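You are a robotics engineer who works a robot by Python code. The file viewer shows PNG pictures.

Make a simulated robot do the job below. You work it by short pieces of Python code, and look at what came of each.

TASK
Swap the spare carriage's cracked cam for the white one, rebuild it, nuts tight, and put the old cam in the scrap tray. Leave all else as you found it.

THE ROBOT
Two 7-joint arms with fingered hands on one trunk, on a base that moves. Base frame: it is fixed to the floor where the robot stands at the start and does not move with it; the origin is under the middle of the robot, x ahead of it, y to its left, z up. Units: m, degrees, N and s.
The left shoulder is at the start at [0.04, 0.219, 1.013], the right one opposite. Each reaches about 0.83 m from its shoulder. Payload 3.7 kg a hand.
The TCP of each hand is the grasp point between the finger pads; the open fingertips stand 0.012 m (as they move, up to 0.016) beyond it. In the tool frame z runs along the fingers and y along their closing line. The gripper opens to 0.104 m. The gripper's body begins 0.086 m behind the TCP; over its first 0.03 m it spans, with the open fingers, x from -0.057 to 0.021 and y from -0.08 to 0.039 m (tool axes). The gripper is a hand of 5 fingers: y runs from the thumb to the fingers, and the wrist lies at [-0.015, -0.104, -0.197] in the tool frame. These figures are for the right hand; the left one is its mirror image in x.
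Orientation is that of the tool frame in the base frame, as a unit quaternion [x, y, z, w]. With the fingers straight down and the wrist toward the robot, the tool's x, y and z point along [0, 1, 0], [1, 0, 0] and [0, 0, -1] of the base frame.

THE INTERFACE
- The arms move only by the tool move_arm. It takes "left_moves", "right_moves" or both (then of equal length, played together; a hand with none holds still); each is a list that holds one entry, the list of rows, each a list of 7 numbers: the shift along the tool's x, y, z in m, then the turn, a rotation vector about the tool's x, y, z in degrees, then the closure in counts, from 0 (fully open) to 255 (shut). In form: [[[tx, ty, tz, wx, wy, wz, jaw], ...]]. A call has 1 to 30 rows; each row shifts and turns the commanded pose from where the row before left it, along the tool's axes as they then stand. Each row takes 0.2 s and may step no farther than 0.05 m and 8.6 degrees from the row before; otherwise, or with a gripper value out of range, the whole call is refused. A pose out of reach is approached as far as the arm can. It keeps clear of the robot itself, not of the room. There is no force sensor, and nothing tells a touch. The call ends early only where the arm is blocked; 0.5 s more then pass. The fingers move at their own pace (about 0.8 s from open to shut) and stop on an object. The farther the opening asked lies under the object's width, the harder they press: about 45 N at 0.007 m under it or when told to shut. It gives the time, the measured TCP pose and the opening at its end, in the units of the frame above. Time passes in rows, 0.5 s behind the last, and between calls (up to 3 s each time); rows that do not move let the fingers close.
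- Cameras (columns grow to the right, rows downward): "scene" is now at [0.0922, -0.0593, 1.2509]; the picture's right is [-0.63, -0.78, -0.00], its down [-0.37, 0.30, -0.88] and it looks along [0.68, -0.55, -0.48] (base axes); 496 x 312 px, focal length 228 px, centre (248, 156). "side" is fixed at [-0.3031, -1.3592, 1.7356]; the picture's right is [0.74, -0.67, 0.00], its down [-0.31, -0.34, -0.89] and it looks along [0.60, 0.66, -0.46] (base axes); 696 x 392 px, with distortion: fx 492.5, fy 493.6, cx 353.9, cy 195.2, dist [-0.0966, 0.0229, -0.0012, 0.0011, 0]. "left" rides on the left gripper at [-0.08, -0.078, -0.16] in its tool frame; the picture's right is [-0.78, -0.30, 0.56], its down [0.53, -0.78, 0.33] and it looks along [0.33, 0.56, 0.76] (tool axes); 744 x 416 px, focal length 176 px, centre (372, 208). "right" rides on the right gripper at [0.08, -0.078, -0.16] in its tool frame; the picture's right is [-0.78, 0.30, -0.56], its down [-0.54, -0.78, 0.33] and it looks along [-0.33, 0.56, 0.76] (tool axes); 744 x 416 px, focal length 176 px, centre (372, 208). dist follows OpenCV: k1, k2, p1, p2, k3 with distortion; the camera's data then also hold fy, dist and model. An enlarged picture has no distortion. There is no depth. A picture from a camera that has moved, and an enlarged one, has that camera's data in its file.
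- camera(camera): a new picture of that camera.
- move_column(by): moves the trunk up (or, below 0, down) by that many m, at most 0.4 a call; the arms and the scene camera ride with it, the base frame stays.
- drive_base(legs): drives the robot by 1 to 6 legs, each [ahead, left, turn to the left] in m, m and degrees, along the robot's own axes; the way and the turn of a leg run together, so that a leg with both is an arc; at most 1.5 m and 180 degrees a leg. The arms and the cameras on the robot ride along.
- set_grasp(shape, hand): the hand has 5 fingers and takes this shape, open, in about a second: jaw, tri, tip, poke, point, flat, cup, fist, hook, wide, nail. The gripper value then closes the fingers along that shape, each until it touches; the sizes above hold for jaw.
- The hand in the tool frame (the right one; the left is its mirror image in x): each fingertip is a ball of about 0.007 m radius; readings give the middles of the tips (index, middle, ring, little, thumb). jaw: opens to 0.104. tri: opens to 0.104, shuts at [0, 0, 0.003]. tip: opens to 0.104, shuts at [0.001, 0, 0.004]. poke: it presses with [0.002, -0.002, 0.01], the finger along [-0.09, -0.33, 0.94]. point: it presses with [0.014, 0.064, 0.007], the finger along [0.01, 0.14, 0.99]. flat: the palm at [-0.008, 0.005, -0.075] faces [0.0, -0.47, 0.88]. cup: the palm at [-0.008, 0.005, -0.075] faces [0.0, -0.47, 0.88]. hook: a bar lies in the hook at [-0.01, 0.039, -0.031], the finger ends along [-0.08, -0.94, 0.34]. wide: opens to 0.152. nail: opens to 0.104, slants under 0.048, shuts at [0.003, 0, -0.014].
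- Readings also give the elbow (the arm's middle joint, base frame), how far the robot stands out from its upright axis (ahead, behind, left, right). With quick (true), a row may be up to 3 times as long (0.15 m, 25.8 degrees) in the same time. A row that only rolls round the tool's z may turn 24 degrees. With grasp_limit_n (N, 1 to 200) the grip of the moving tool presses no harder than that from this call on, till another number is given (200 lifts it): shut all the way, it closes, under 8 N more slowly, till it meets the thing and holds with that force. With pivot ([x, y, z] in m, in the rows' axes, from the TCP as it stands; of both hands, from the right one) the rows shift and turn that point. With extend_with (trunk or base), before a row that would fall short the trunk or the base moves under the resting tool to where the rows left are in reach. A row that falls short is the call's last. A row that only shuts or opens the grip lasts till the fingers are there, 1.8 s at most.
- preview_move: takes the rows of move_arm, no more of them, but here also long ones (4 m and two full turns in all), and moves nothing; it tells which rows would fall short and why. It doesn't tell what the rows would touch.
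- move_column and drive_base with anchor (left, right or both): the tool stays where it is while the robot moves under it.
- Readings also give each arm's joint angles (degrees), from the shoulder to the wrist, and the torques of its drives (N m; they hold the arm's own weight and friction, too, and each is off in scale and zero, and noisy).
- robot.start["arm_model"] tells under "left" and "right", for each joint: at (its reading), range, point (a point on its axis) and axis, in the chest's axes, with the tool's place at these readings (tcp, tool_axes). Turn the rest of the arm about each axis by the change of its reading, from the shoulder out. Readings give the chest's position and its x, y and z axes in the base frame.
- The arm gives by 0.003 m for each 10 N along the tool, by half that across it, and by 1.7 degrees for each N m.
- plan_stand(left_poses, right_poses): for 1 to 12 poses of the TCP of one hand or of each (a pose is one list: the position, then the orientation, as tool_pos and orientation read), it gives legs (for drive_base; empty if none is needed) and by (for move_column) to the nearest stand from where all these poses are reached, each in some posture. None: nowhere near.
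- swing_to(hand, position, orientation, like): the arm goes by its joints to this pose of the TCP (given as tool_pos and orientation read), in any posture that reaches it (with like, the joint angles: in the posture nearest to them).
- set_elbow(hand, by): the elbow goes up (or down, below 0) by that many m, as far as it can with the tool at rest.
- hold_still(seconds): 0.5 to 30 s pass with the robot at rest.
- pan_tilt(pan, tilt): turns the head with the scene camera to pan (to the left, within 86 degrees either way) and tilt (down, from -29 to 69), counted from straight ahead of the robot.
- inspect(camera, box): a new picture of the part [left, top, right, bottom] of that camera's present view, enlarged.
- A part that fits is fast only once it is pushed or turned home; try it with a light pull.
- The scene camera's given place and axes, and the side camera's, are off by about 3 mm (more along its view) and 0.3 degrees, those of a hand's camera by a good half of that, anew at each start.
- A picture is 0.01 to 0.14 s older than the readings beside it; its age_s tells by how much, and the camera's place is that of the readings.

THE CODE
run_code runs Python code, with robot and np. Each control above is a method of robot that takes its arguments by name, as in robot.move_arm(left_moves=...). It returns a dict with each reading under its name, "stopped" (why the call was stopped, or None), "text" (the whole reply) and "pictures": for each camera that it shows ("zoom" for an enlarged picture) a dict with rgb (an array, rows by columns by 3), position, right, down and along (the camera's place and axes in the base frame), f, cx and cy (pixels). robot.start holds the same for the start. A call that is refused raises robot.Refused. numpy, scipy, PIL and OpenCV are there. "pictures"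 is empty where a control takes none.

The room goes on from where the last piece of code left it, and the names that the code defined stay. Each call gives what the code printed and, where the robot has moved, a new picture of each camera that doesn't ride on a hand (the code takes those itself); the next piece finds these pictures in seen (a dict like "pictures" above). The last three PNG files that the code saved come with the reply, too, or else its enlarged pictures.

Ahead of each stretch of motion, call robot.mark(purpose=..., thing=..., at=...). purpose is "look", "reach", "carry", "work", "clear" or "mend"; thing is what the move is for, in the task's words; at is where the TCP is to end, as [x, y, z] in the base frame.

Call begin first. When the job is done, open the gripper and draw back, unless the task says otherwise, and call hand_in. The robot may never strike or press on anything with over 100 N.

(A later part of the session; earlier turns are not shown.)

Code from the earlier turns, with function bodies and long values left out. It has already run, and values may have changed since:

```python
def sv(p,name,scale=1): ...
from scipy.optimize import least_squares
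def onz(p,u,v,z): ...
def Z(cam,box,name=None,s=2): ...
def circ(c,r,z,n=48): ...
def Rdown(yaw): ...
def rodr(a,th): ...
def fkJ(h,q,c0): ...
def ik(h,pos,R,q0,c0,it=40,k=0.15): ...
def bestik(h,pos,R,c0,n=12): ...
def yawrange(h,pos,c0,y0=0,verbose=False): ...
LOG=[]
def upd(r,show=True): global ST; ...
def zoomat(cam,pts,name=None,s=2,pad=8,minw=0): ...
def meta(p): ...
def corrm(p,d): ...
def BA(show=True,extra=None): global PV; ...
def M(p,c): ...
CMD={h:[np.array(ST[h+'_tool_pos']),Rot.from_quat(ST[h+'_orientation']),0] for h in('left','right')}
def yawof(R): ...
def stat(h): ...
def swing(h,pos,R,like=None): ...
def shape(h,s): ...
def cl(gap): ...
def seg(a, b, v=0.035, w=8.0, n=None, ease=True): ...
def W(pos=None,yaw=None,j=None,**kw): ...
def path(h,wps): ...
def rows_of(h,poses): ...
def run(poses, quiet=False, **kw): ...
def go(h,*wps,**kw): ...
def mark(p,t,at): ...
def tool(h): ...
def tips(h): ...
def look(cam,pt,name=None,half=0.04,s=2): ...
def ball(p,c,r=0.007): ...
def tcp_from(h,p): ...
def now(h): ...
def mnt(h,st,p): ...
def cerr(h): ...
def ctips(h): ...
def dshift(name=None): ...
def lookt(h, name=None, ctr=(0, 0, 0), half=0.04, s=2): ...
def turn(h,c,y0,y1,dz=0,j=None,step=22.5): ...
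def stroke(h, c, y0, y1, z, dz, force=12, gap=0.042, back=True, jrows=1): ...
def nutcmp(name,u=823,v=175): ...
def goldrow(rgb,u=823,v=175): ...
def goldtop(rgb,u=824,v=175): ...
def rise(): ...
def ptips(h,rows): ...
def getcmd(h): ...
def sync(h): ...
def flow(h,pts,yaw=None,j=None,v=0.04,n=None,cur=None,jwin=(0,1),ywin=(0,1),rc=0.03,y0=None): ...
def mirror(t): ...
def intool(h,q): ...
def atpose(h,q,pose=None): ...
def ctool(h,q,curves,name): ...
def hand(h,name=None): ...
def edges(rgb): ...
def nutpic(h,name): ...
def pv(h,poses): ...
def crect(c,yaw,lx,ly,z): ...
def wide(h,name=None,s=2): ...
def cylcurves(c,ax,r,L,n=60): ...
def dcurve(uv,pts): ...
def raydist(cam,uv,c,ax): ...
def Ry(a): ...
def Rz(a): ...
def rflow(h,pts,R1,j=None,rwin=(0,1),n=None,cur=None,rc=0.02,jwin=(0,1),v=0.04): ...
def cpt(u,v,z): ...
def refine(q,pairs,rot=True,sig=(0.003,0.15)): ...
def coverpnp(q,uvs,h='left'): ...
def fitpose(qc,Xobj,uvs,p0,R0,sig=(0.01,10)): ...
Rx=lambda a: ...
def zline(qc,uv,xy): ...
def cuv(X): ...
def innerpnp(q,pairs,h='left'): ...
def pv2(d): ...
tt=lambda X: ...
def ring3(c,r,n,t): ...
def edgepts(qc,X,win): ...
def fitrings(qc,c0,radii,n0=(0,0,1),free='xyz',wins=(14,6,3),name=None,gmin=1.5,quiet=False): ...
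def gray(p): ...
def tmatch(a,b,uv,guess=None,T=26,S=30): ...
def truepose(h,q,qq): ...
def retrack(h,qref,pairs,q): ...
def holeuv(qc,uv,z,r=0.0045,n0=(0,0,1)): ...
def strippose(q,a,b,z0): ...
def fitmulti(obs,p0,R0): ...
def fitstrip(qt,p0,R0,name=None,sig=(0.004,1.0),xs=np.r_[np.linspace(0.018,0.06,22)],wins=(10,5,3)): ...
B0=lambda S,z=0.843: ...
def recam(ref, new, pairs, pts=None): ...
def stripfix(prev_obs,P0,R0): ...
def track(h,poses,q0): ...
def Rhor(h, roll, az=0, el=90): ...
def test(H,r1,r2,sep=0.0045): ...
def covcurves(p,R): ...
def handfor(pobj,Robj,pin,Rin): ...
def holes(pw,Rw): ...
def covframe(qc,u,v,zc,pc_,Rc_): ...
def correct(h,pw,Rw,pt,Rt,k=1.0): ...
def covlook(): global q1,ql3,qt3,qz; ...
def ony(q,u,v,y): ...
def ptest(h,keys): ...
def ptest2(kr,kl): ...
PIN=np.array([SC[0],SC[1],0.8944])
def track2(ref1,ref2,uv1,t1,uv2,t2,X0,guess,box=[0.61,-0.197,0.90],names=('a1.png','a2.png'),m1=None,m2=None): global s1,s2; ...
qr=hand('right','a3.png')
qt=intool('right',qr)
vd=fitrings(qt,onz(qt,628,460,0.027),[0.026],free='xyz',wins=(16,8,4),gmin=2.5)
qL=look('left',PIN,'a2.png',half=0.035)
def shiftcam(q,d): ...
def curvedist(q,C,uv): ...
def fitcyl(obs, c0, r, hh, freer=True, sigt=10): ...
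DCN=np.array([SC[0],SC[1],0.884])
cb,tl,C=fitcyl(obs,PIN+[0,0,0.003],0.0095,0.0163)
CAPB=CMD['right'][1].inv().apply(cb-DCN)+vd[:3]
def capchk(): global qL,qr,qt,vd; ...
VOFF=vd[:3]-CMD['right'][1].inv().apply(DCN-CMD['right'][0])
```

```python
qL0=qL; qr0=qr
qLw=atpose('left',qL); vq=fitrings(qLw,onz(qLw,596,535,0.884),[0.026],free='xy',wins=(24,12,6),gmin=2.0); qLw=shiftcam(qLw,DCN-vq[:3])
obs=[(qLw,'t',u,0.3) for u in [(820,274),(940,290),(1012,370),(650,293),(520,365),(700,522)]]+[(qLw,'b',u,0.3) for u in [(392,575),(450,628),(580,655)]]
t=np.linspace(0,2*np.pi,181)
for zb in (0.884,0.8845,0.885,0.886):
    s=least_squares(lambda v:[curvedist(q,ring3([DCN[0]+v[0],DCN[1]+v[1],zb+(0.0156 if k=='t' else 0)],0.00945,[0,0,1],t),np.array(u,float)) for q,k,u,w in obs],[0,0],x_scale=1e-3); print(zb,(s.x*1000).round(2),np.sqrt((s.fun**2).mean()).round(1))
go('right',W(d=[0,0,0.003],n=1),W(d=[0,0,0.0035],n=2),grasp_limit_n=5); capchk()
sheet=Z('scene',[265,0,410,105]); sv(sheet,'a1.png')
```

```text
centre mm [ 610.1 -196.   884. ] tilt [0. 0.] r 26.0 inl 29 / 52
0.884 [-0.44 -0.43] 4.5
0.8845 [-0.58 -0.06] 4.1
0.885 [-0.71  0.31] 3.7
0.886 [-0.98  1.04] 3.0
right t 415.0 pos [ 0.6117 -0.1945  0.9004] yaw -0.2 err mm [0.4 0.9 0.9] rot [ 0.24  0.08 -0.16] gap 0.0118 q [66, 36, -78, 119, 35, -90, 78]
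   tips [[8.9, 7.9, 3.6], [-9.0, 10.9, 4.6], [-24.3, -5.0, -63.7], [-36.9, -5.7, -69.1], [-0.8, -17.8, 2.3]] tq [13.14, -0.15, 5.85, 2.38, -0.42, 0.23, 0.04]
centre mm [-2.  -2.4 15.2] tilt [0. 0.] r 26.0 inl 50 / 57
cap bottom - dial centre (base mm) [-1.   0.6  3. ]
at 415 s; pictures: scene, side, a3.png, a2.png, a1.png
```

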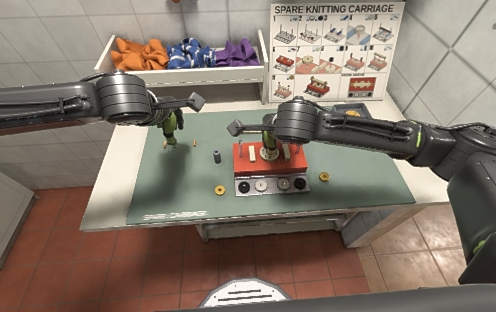

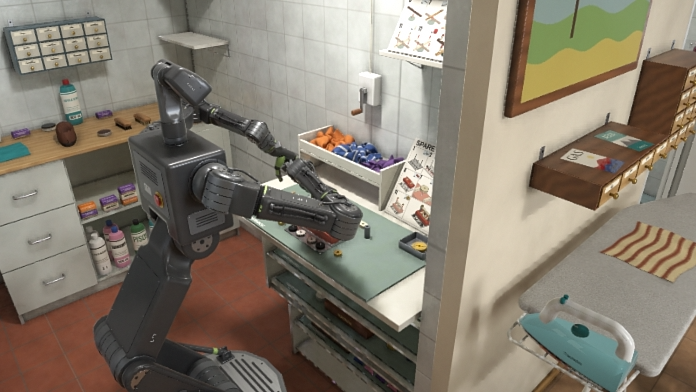

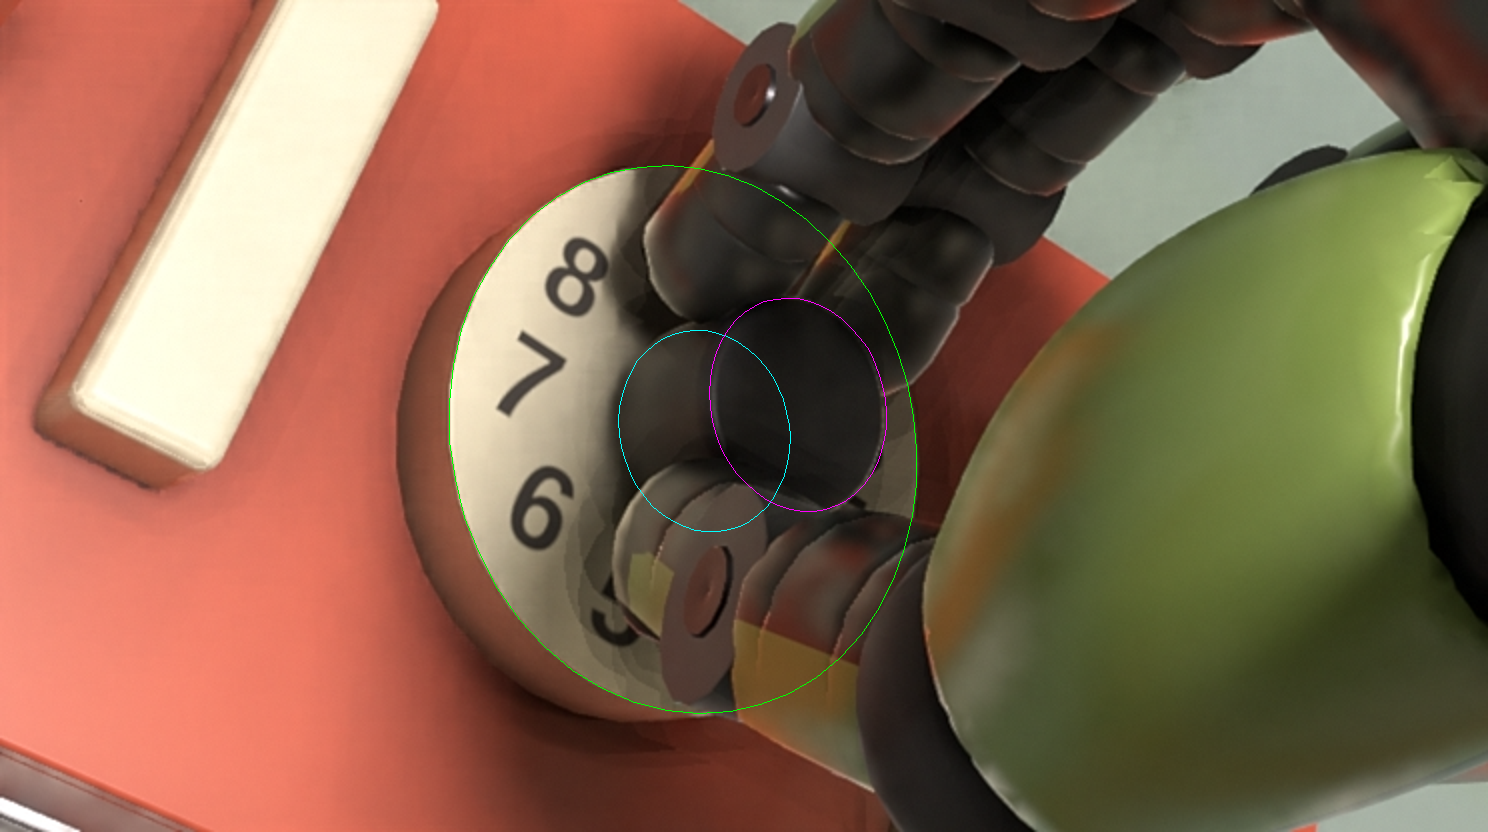

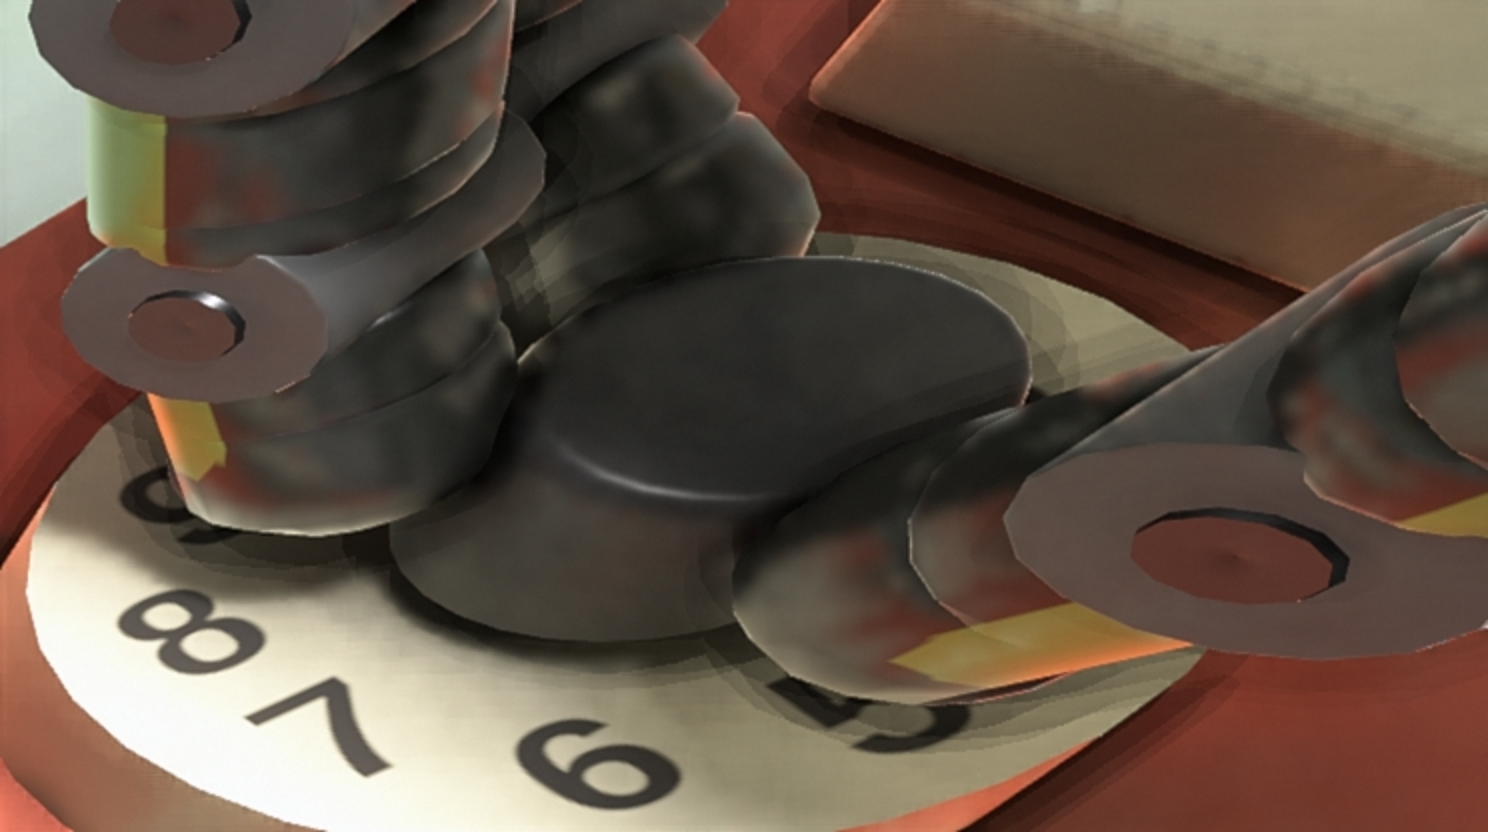

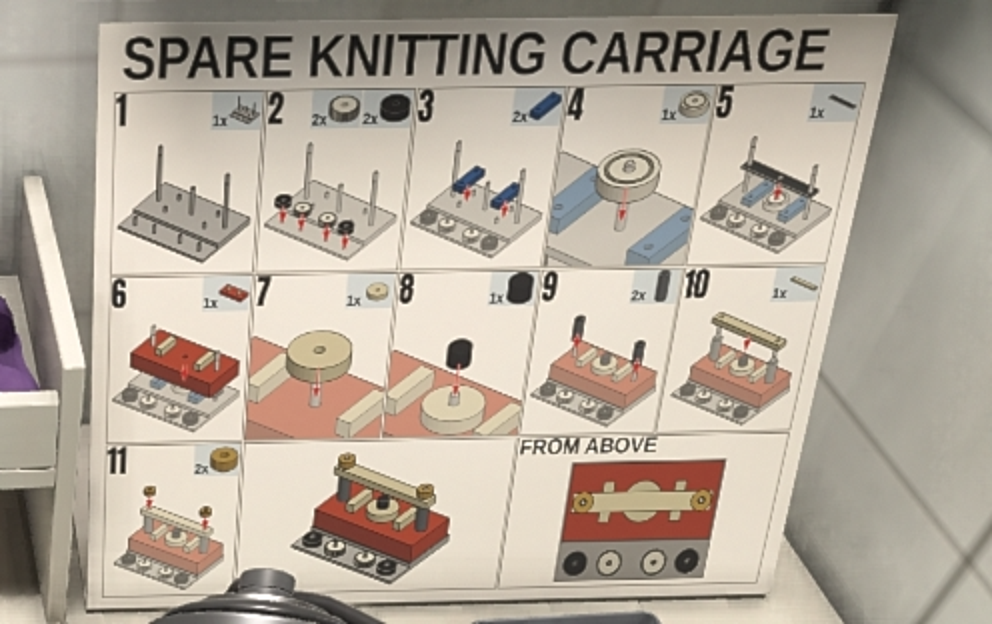

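```python
for i,l in enumerate(LOG):
    for h in ('right','left'):
        p_=l.get(h+'_tool_pos')
        if p_ and abs(p_[0]-0.61)<0.01 and abs(p_[1]+0.197)<0.01 and (l['t']<260 or l['t']>410):
            print(i,l['t'],h,p_,l[h+'_finger_gap'],l[h+'_joint torques'],np.round(np.array(l[h+'_fingertips'])[[0,1,4]]*1000,1).tolist())
```

```text
39 158.0 right [0.6104, -0.1963, 0.9573] 0.0431 [13.3, 0.08, 6.1, 0.0, -0.79, 0.06, -0.01] [[8.9, 28.2, 4.4], [-8.2, 29.3, 2.4], [0.1, -30.3, 3.1]]
40 160.6 right [0.6105, -0.1975, 0.9277] 0.0189 [13.59, 0.06, 6.02, 0.38, -0.54, 0.01, -0.01] [[8.6, 14.8, 4.1], [-7.3, 15.8, 2.8], [-0.3, -17.9, 3.3]]
41 161.5 right [0.6106, -0.1972, 0.935] 0.0188 [14.24, -0.52, 6.47, -0.35, -0.83, -0.01, -0.03] [[8.6, 14.8, 4.1], [-7.4, 15.0, 4.2], [-0.3, -17.9, 3.3]]
63 211.1 right [0.6129, -0.1977, 0.9248] 0.0373 [13.57, 0.12, 6.03, 0.06, -0.76, 0.0, -0.02] [[8.0, 25.1, 4.8], [-9.1, 25.0, 4.1], [-0.2, -25.7, 3.5]]
64 212.4 right [0.6118, -0.1975, 0.8982] 0.0346 [13.3, 0.43, 5.87, 0.57, -0.81, -0.01, 0.0] [[9.0, 23.0, 4.4], [-9.0, 22.7, 4.3], [-0.3, -24.8, 3.2]]
65 214.7 right [0.6089, -0.1963, 0.8965] 0.0115 [14.43, 0.6, 6.63, 0.05, -1.33, -0.28, 0.07] [[9.3, 12.4, 4.8], [-8.0, 13.2, 3.9], [1.7, -14.5, 3.2]]
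66 216.1 right [0.6082, -0.1967, 0.9004] 0.0115 [13.04, -0.45, 6.02, 0.4, -0.85, 0.03, 0.05] [[9.3, 12.4, 4.8], [-8.0, 13.2, 3.9], [1.7, -14.5, 3.2]]
69 226.8 right [0.6111, -0.1958, 0.8842] 0.0685 [13.49, 0.59, 5.7, 0.87, -0.79, -0.01, 0.02] [[7.8, 41.2, 3.3], [-7.8, 41.6, 4.8], [-0.2, -42.9, 3.2]]
70 229.1 right [0.6099, -0.1984, 0.8833] 0.0424 [13.21, 0.31, 5.78, 1.05, -0.61, 0.03, 0.05] [[9.2, 28.5, 3.9], [-6.9, 28.0, 3.7], [0.4, -29.9, 2.5]]
71 230.3 right [0.6096, -0.1989, 0.903] 0.0424 [13.43, 0.16, 6.04, 1.79, -0.19, -0.11, -0.01] [[9.2, 28.5, 3.9], [-6.9, 28.0, 3.7], [1.9, -31.2, 2.7]]
74 239.7 left [0.6092, -0.1976, 0.8895] 0.0973 [14.66, -0.46, 6.57, -0.79, -0.85, 0.03, -0.03] [[-8.0, 56.3, 4.1], [7.8, 59.2, 3.7], [1.0, -59.1, 1.9]]
75 244.9 left [0.6099, -0.1952, 0.8668] 0.0973 [14.47, -1.27, 5.7, -0.23, -0.48, -0.04, 0.03] [[-8.0, 57.0, 2.9], [7.8, 59.2, 3.7], [1.0, -59.1, 1.9]]
76 246.7 left [0.6095, -0.1953, 0.8669] 0.0909 [15.24, -0.56, 6.35, -0.81, -1.14, -0.22, 0.06] [[-7.6, 54.3, 3.6], [8.1, 52.9, 3.5], [0.0, -52.1, 2.9]]
77 247.5 left [0.6106, -0.1944, 0.8812] 0.091 [16.24, 0.22, 7.08, -1.03, -1.09, -0.58, 0.04] [[-9.3, 54.0, 4.8], [8.9, 53.1, 4.1], [0.0, -52.1, 2.9]]
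78 249.2 left [0.6107, -0.1944, 0.9838] 0.0912 [14.82, -0.47, 6.5, -2.44, -1.05, 0.02, 0.05] [[-9.0, 54.4, 3.0], [8.9, 53.1, 4.1], [0.0, -52.1, 2.9]]
161 410.9 right [0.6143, -0.197, 0.9104] 0.0106 [12.69, 1.04, 5.93, 1.88, -0.78, 0.21, 0.03] [[8.2, 7.3, 3.5], [-9.5, 9.9, 4.4], [-0.2, -16.6, 2.4]]
162 411.4 right [0.6125, -0.1945, 0.9084] 0.0106 [12.51, 0.31, 5.72, 1.88, -0.85, 0.1, 0.08] [[8.2, 7.3, 3.5], [-9.5, 9.9, 4.4], [-0.2, -16.6, 2.4]]
163 412.7 right [0.6113, -0.1961, 0.9017] 0.0094 [12.77, 1.1, 5.58, 2.3, -0.38, -0.27, 0.0] [[8.8, 7.0, 3.2], [-9.7, 8.9, 3.4], [0.6, -16.1, 3.0]]
164 413.9 right [0.612, -0.1948, 0.8966] 0.0102 [10.15, 0.25, 3.63, 1.08, -0.03, 0.16, 0.0] [[9.4, 5.6, 2.6], [-9.7, 8.9, 3.4], [0.0, -16.8, 3.7]]
165 415.0 right [0.6117, -0.1945, 0.9004] 0.0118 [13.14, -0.15, 5.85, 2.38, -0.42, 0.23, 0.04] [[8.9, 7.9, 3.6], [-9.0, 10.9, 4.6], [-0.8, -17.8, 2.3]]
at 415 s; pictures: none, as the robot has not moved
```

```python
mark('work','black cap',CMD['right'][0]+[0,0,0.009])
go('right',W(d=[0.0004,-0.0003,0.009],n=2),grasp_limit_n=14); capchk()
```

```text
right t 416.3 pos [ 0.612  -0.1954  0.9096] yaw -0.2 err mm [0.3 0.3 1.1] rot [ 0.24  0.08 -0.16] gap 0.0096 q [67, 36, -78, 119, 36, -90, 78]
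   tips [[9.1, 6.9, 4.2], [-9.7, 8.6, 3.4], [-24.8, -3.7, -64.2], [-37.6, -5.5, -69.2], [0.2, -17.2, 2.4]] tq [12.76, 1.24, 5.75, 1.8, -0.79, 0.19, 0.04]
centre mm [-1.4 -2.9 24.8] tilt [0. 0.] r 26.0 inl 50 / 54
cap bottom - dial centre (base mm) [-0.5 -0.1 12.6]
at 416 s; pictures: scene, side, a3.png, a2.png
```

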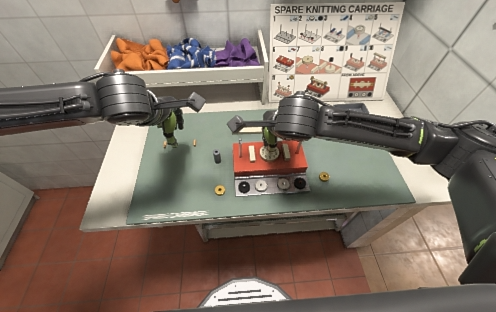

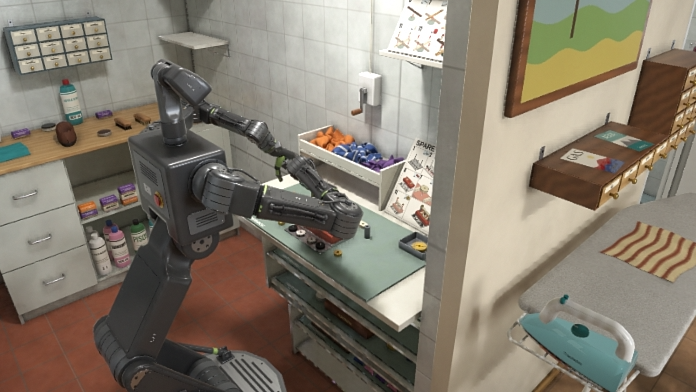

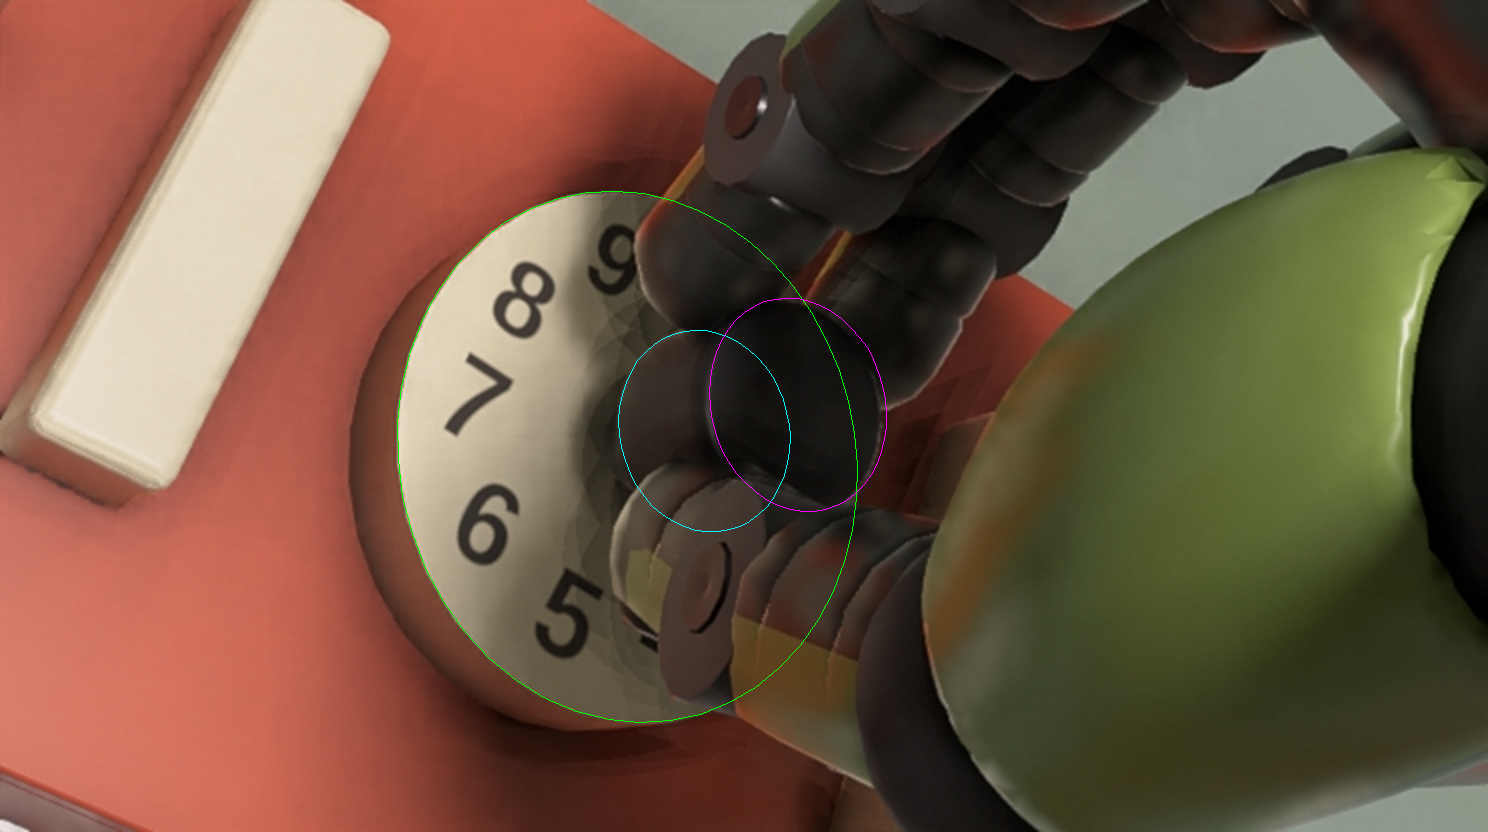

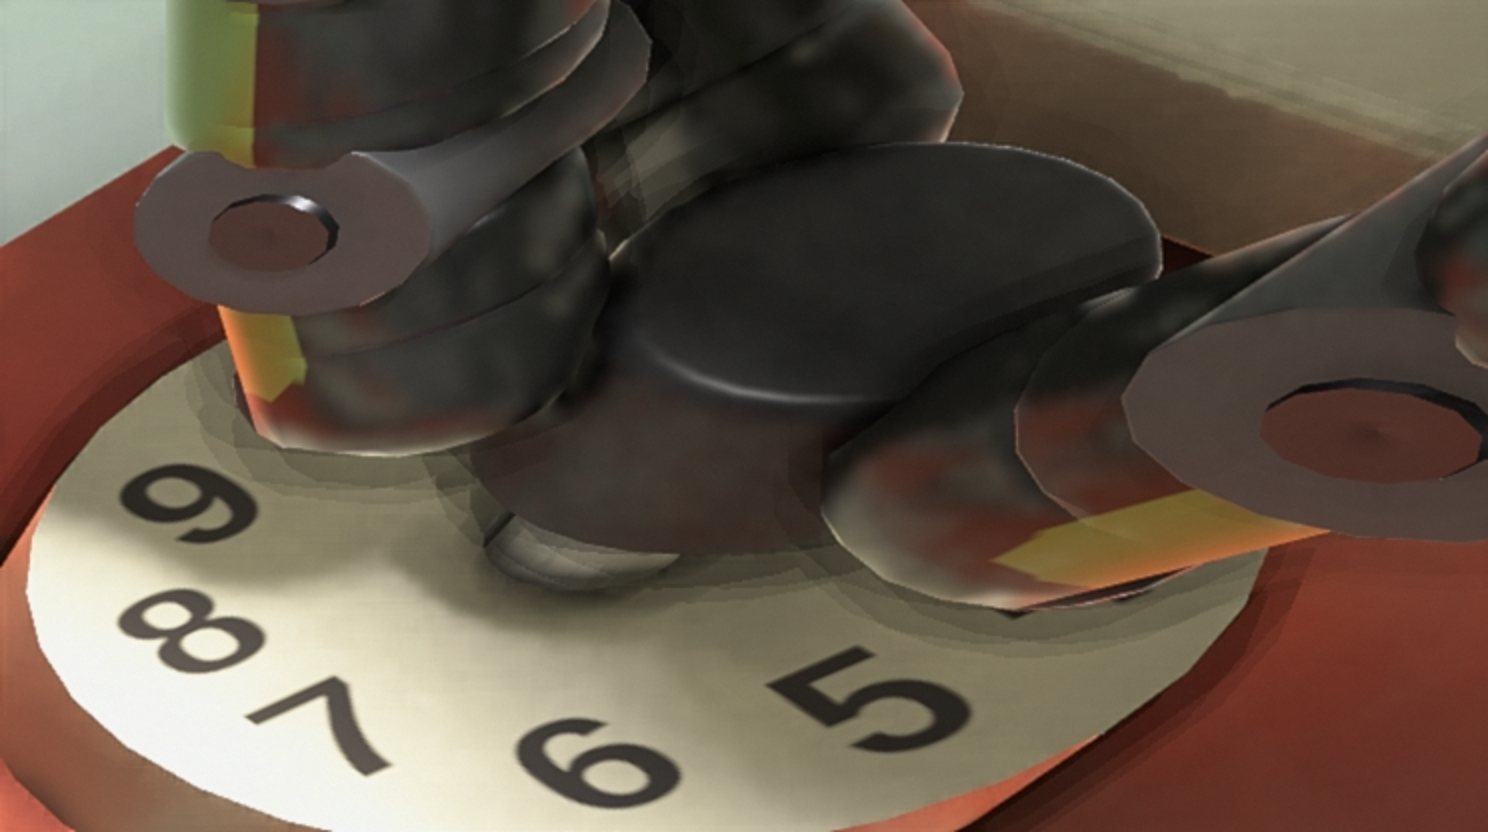

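```python
c=CMD['right'][0].copy(); CAPTCP=c+[0.0002,0,-0.0128]
mark('work','black cap',[c[0]-0.0044,c[1],0.903])
go('right',W(d=[0.0002,0,-0.005],n=2),W(CAPTCP,n=2),W(j=cl(0.027),n=1),W(d=[0,0,0.019],n=2),W([c[0]-0.0040,c[1]-0.0003,0.9145],j=255,n=2),grasp_limit_n=14)
capchk(); sv(qL,'a1.png')
go('right',W([c[0]-0.0040,c[1]-0.0003,0.9035],n=4),grasp_limit_n=14)
qL=look('left',PIN,'a2.png',half=0.035); qr=hand('right','a3.png')
```

```text
right t 419.2 pos [ 0.6079 -0.1959  0.9148] yaw -0.2 err mm [0.2 0.1 0.3] rot [ 0.24  0.08 -0.16] gap 0.0069 q [67, 36, -77, 120, 37, -92, 78]
   tips [[9.1, 8.3, 3.6], [-9.1, 9.9, 3.9], [-24.6, -6.1, -56.3], [-36.7, -9.4, -62.0], [0.1, -11.7, 2.5]] tq [12.78, 1.1, 5.82, 1.52, -0.74, 0.19, 0.01]
centre mm [-0.9  1.9 29.8] tilt [0. 0.] r 26.0 inl 58 / 61
cap bottom - dial centre (base mm) [-5.3 -0.5 17.7]
right t 420.5 pos [ 0.6078 -0.1948  0.9096] yaw -0.1 err mm [0.1 1.2 6.1] rot [ 0.57 -0.24 -0.08] gap 0.0 q [66, 36, -77, 120, 36, -91, 78]
   tips [[8.6, 2.1, 3.2], [-9.0, 2.0, 2.8], [-25.1, -6.2, -61.8], [-35.5, -6.6, -66.2], [0.2, -5.2, 2.7]] tq [7.93, 1.73, 1.84, -0.19, 0.4, -0.21, -0.1]
at 420 s; pictures: scene, side, a1.png, a2.png, a3.png
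```

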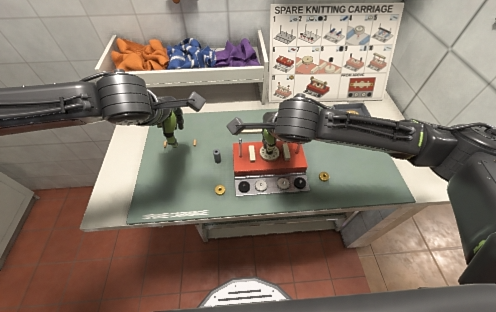

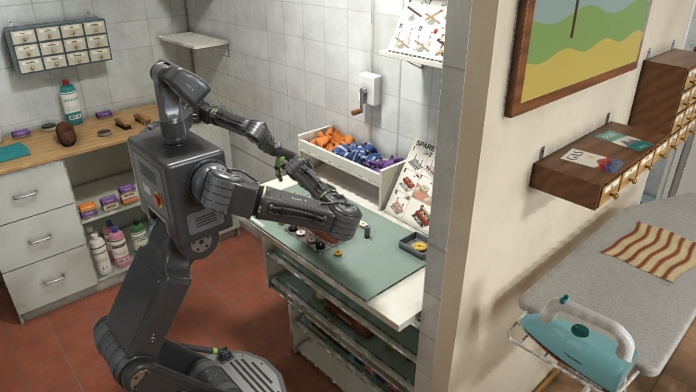

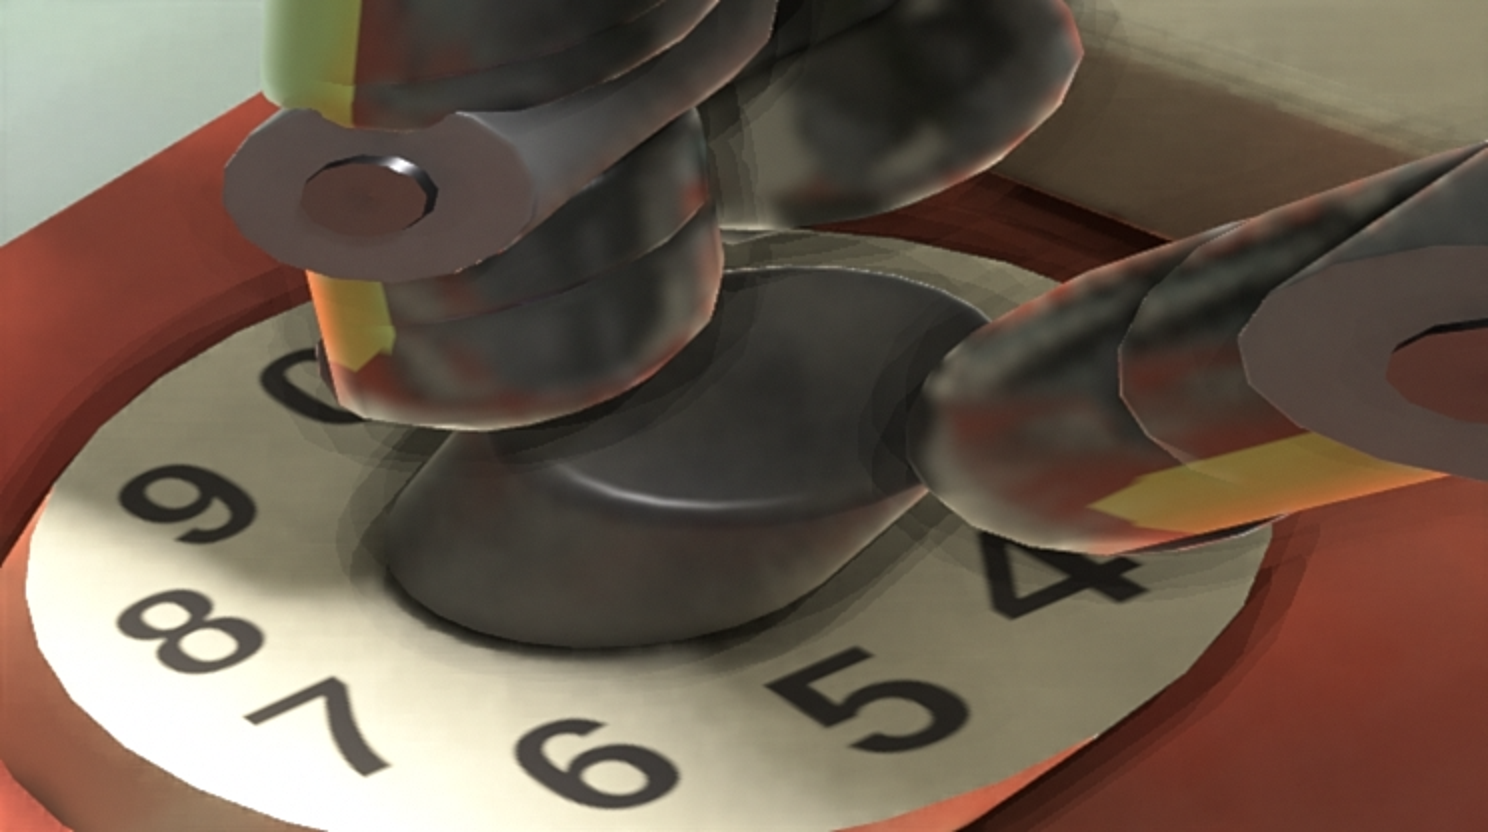

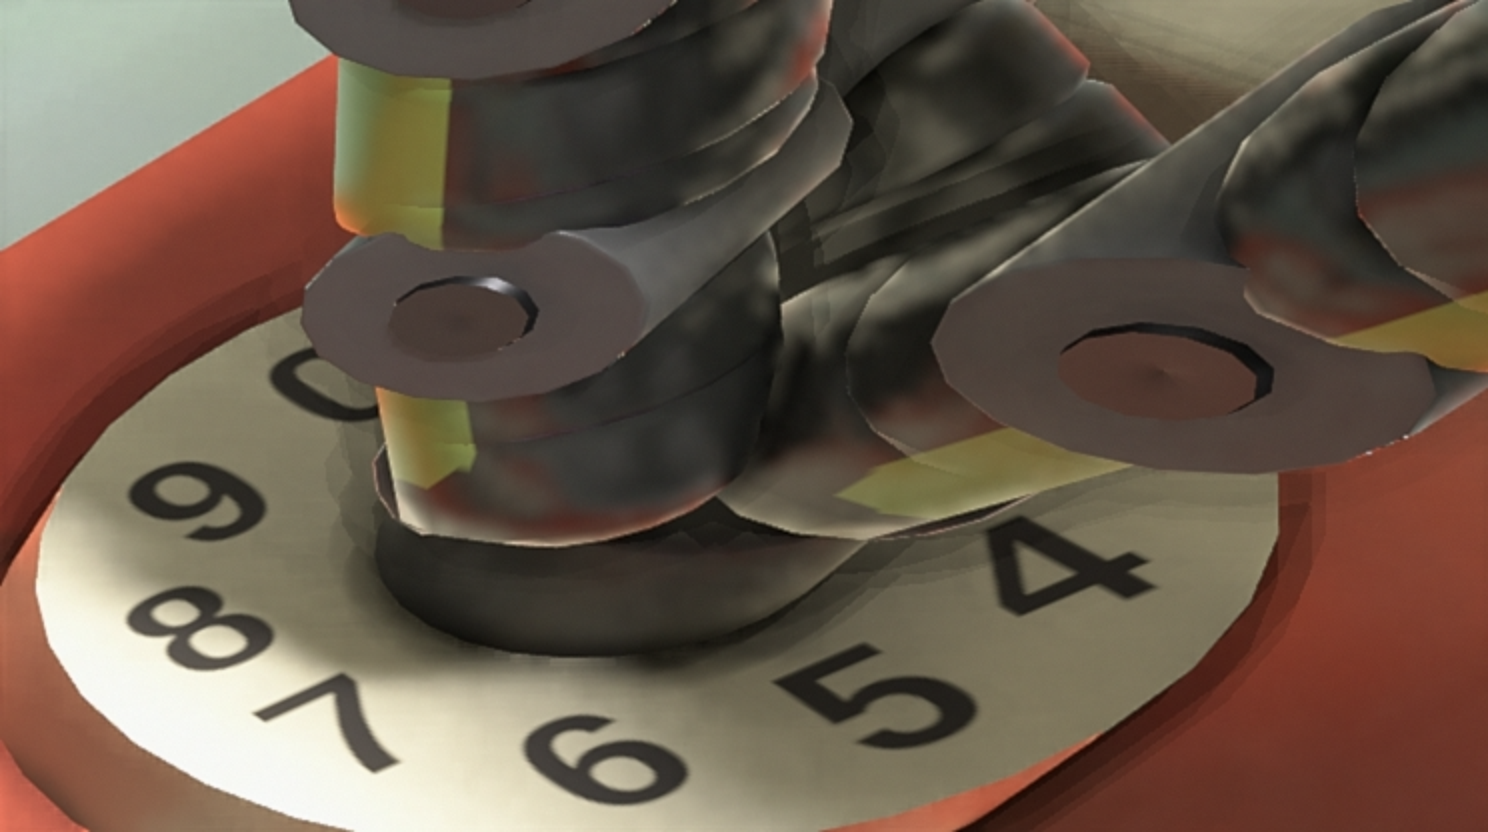

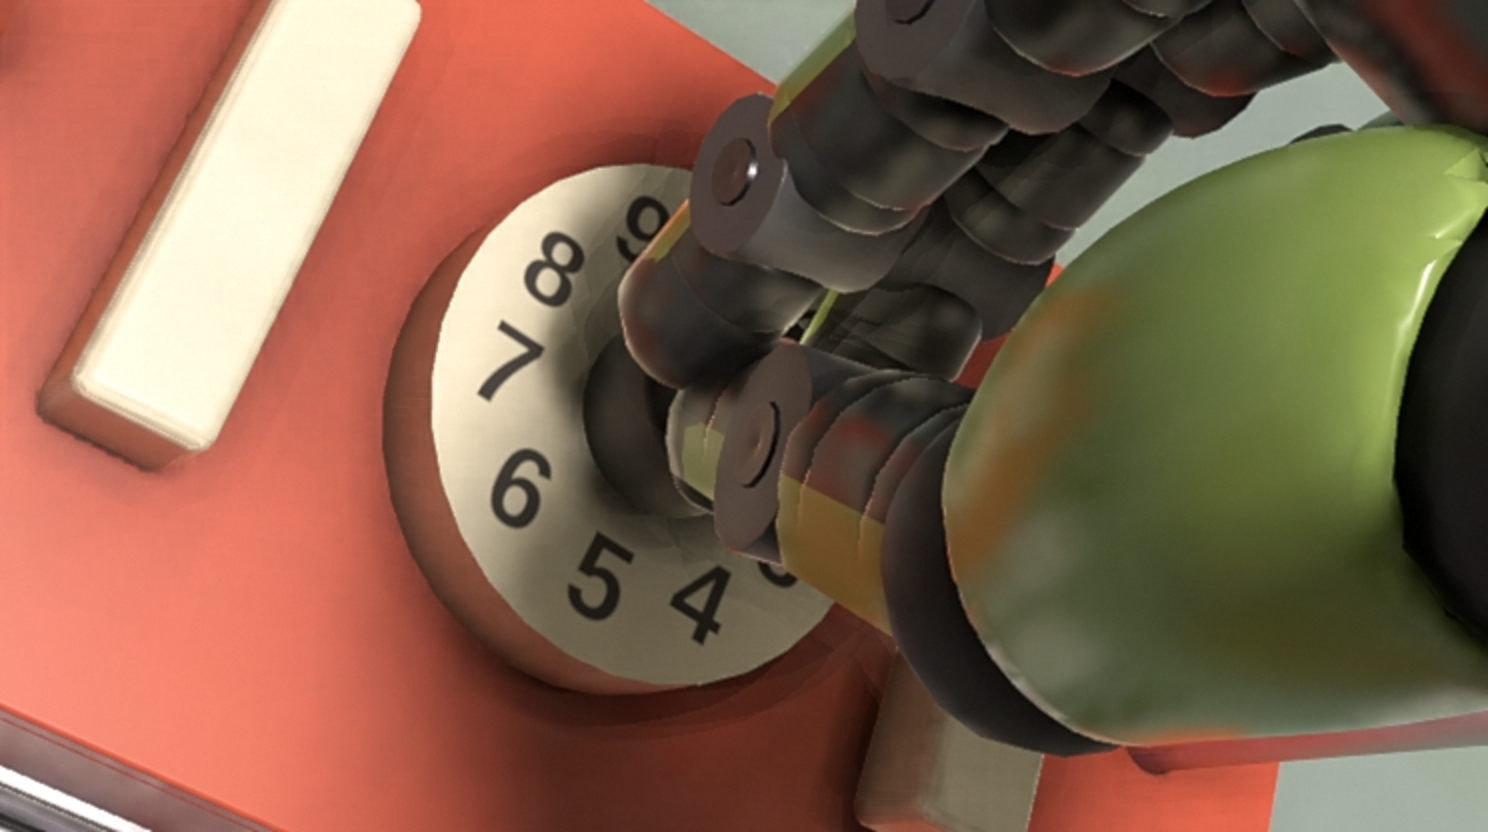

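```python
go('right',W(d=[0,0,-0.003],n=2),grasp_limit_n=14)
qLp=look('left',PIN,'a1.png',half=0.035)
go('right',W(d=[0.001,0,0.0135],n=2),W(d=[0.0018,0,0],j=cl(0.030),n=2))
qL=look('left',PIN,'a2.png',half=0.035)
```

```text
right t 421.4 pos [ 0.6082 -0.1931  0.909 ] yaw -0.2 err mm [0.5 2.9 8.5] rot [ 0.65 -0.49 -0.16] gap 0.0 q [66, 36, -77, 120, 36, -90, 78]
   tips [[8.7, 1.1, 3.0], [-9.4, 0.3, 2.0], [-24.7, -4.6, -63.5], [-36.6, -6.4, -69.5], [-0.1, -3.7, 1.9]] tq [5.81, 2.31, 0.77, -0.61, 0.5, -0.28, -0.09]
right t 423.4 pos [ 0.609  -0.1957  0.9133] yaw -0.2 err mm [-1.5  0.3 -0.7] rot [ 0.24  0.08 -0.16] gap 0.0314 q [68, 36, -78, 120, 37, -91, 78]
   tips [[9.3, 21.9, 3.9], [-9.0, 21.6, 4.5], [-25.5, -7.7, -56.2], [-36.5, -8.1, -61.3], [0.2, -23.3, 3.7]] tq [13.18, 0.64, 5.81, 1.79, -0.78, 0.14, 0.04]
at 423 s; pictures: scene, side, a1.png, a2.png
```

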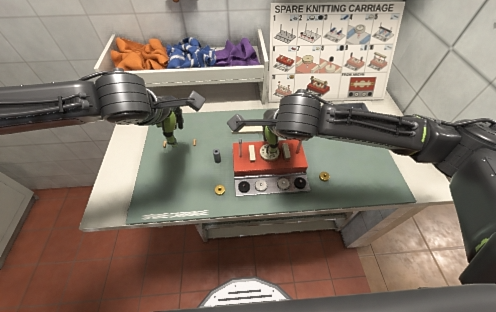

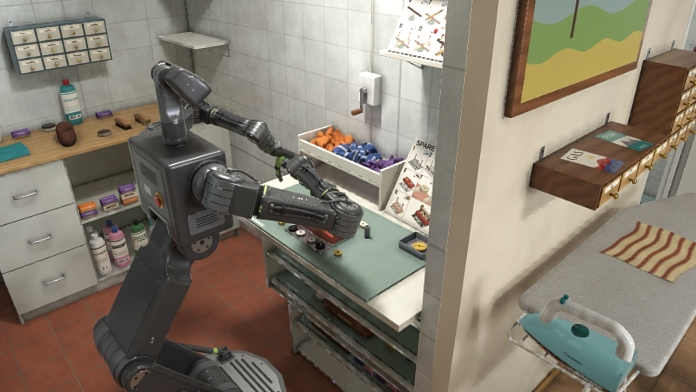

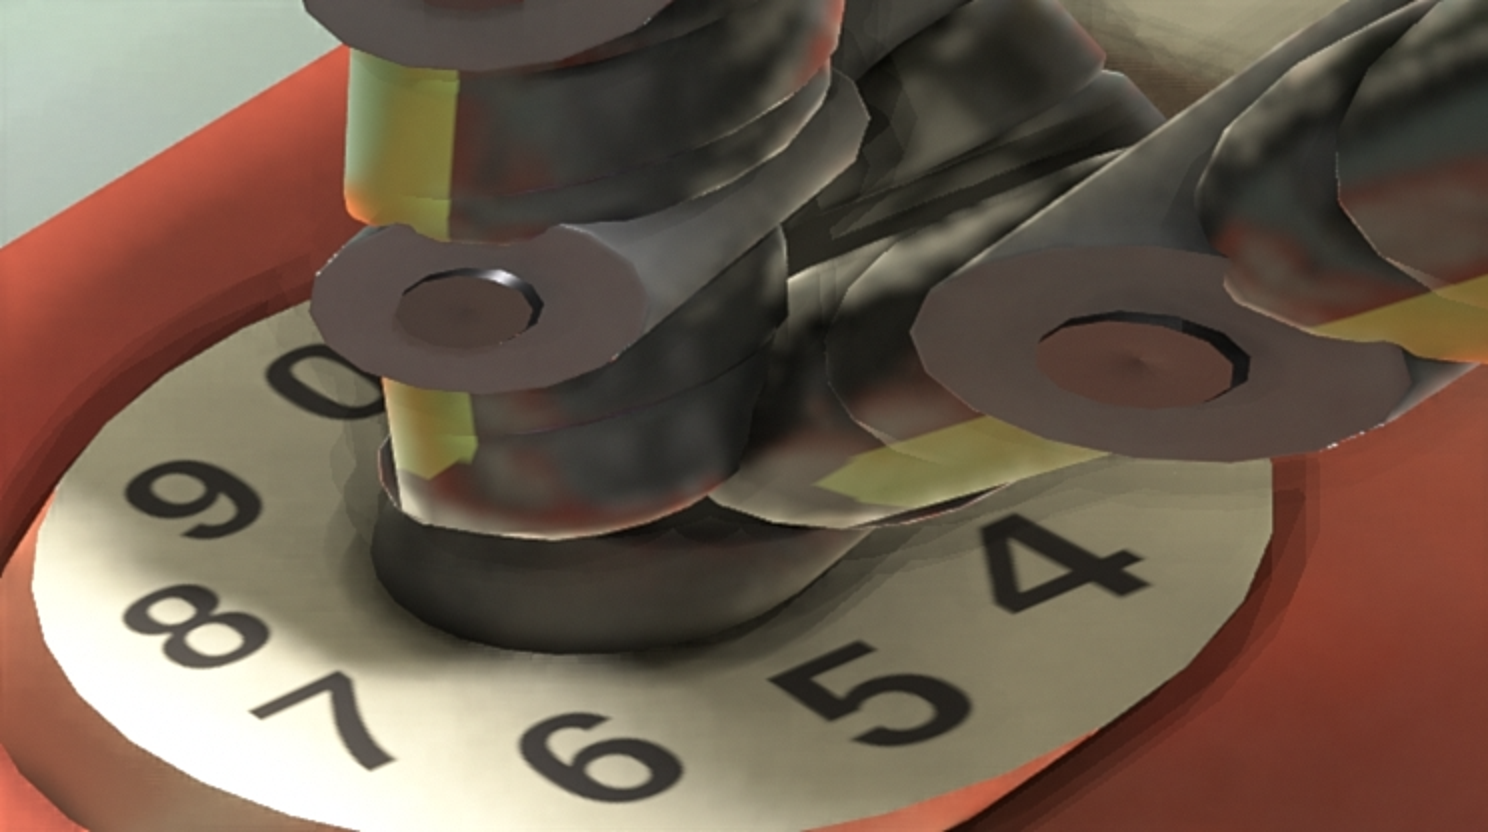

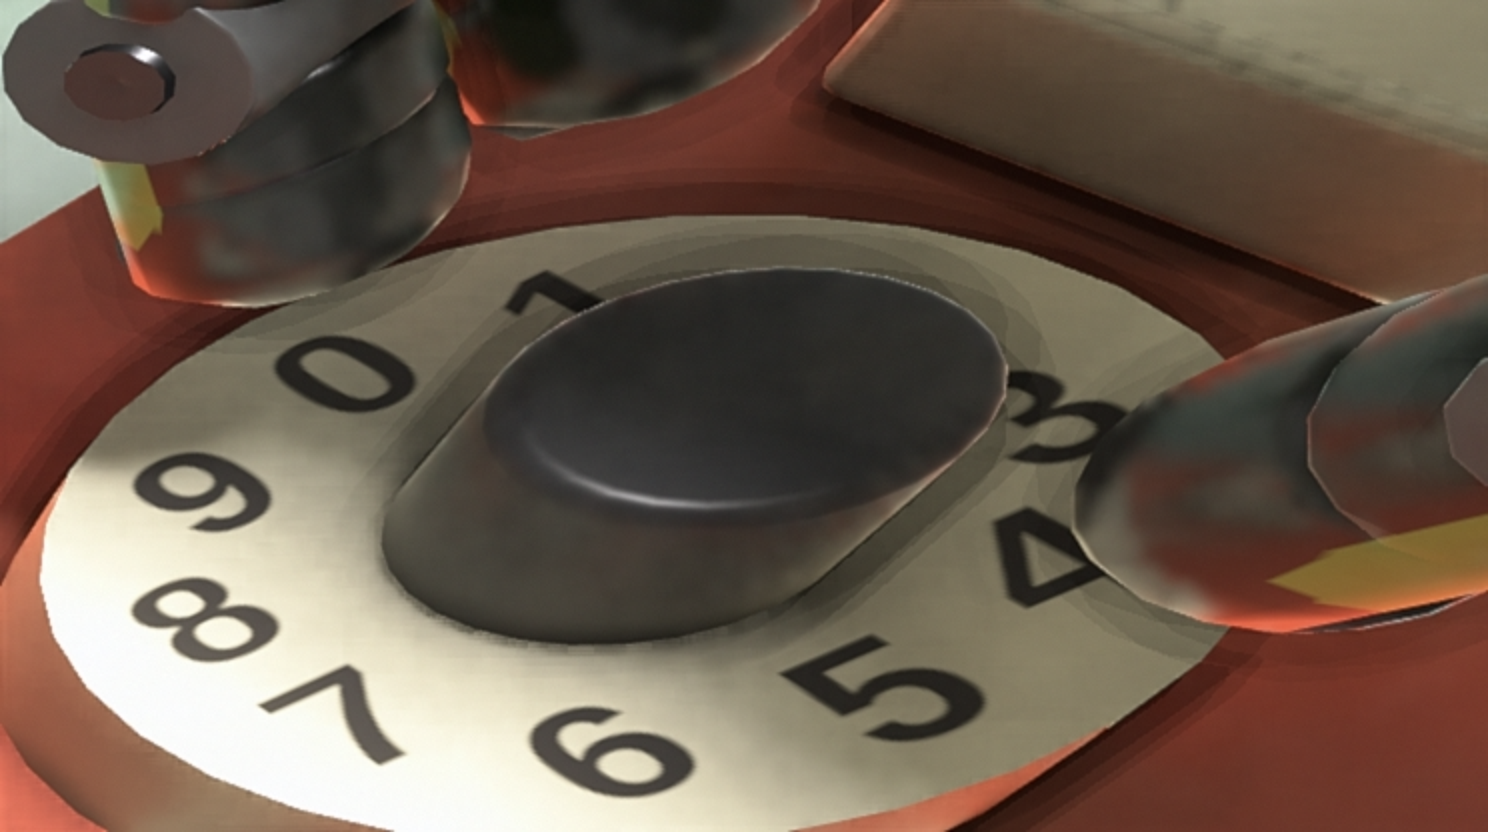

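```python
qLh=qL
go('right',W([CAPTCP[0]-0.001,CAPTCP[1],0.8985],j=cl(0.024),n=2),W(j=255,n=1),grasp_limit_n=2)
qLa=look('left',PIN,'a1.png',half=0.035)
go('right',W(d=[0,0,0.004],n=2),grasp_limit_n=2)
qL=look('left',PIN,'a2.png',half=0.035)
```

```text
right t 425.4 pos [ 0.6109 -0.1965  0.8982] yaw -0.2 err mm [-0.  -0.8 -0.3] rot [ 0.24  0.08 -0.16] gap 0.0147 q [66, 36, -78, 119, 35, -89, 79]
   tips [[7.6, 11.4, 3.8], [-9.4, 11.8, 5.0], [-25.5, -7.7, -56.2], [-37.0, -8.5, -62.0], [-0.1, -19.2, 2.4]] tq [12.16, 0.63, 5.46, 2.37, -0.45, 0.04, 0.02]
right t 426.2 pos [ 0.6108 -0.1968  0.9019] yaw -0.2 err mm [-0.1 -1.1 -0.6] rot [ 0.24  0.08 -0.16] gap 0.0136 q [66, 36, -78, 119, 36, -90, 78]
   tips [[8.9, 11.4, 3.7], [-9.4, 11.8, 5.0], [-25.6, -7.5, -59.2], [-36.0, -6.5, -65.4], [-0.1, -19.2, 2.4]] tq [14.07, 0.29, 6.59, 1.76, -0.77, 0.11, 0.0]
at 426 s; pictures: scene, side, a1.png, a2.png
```

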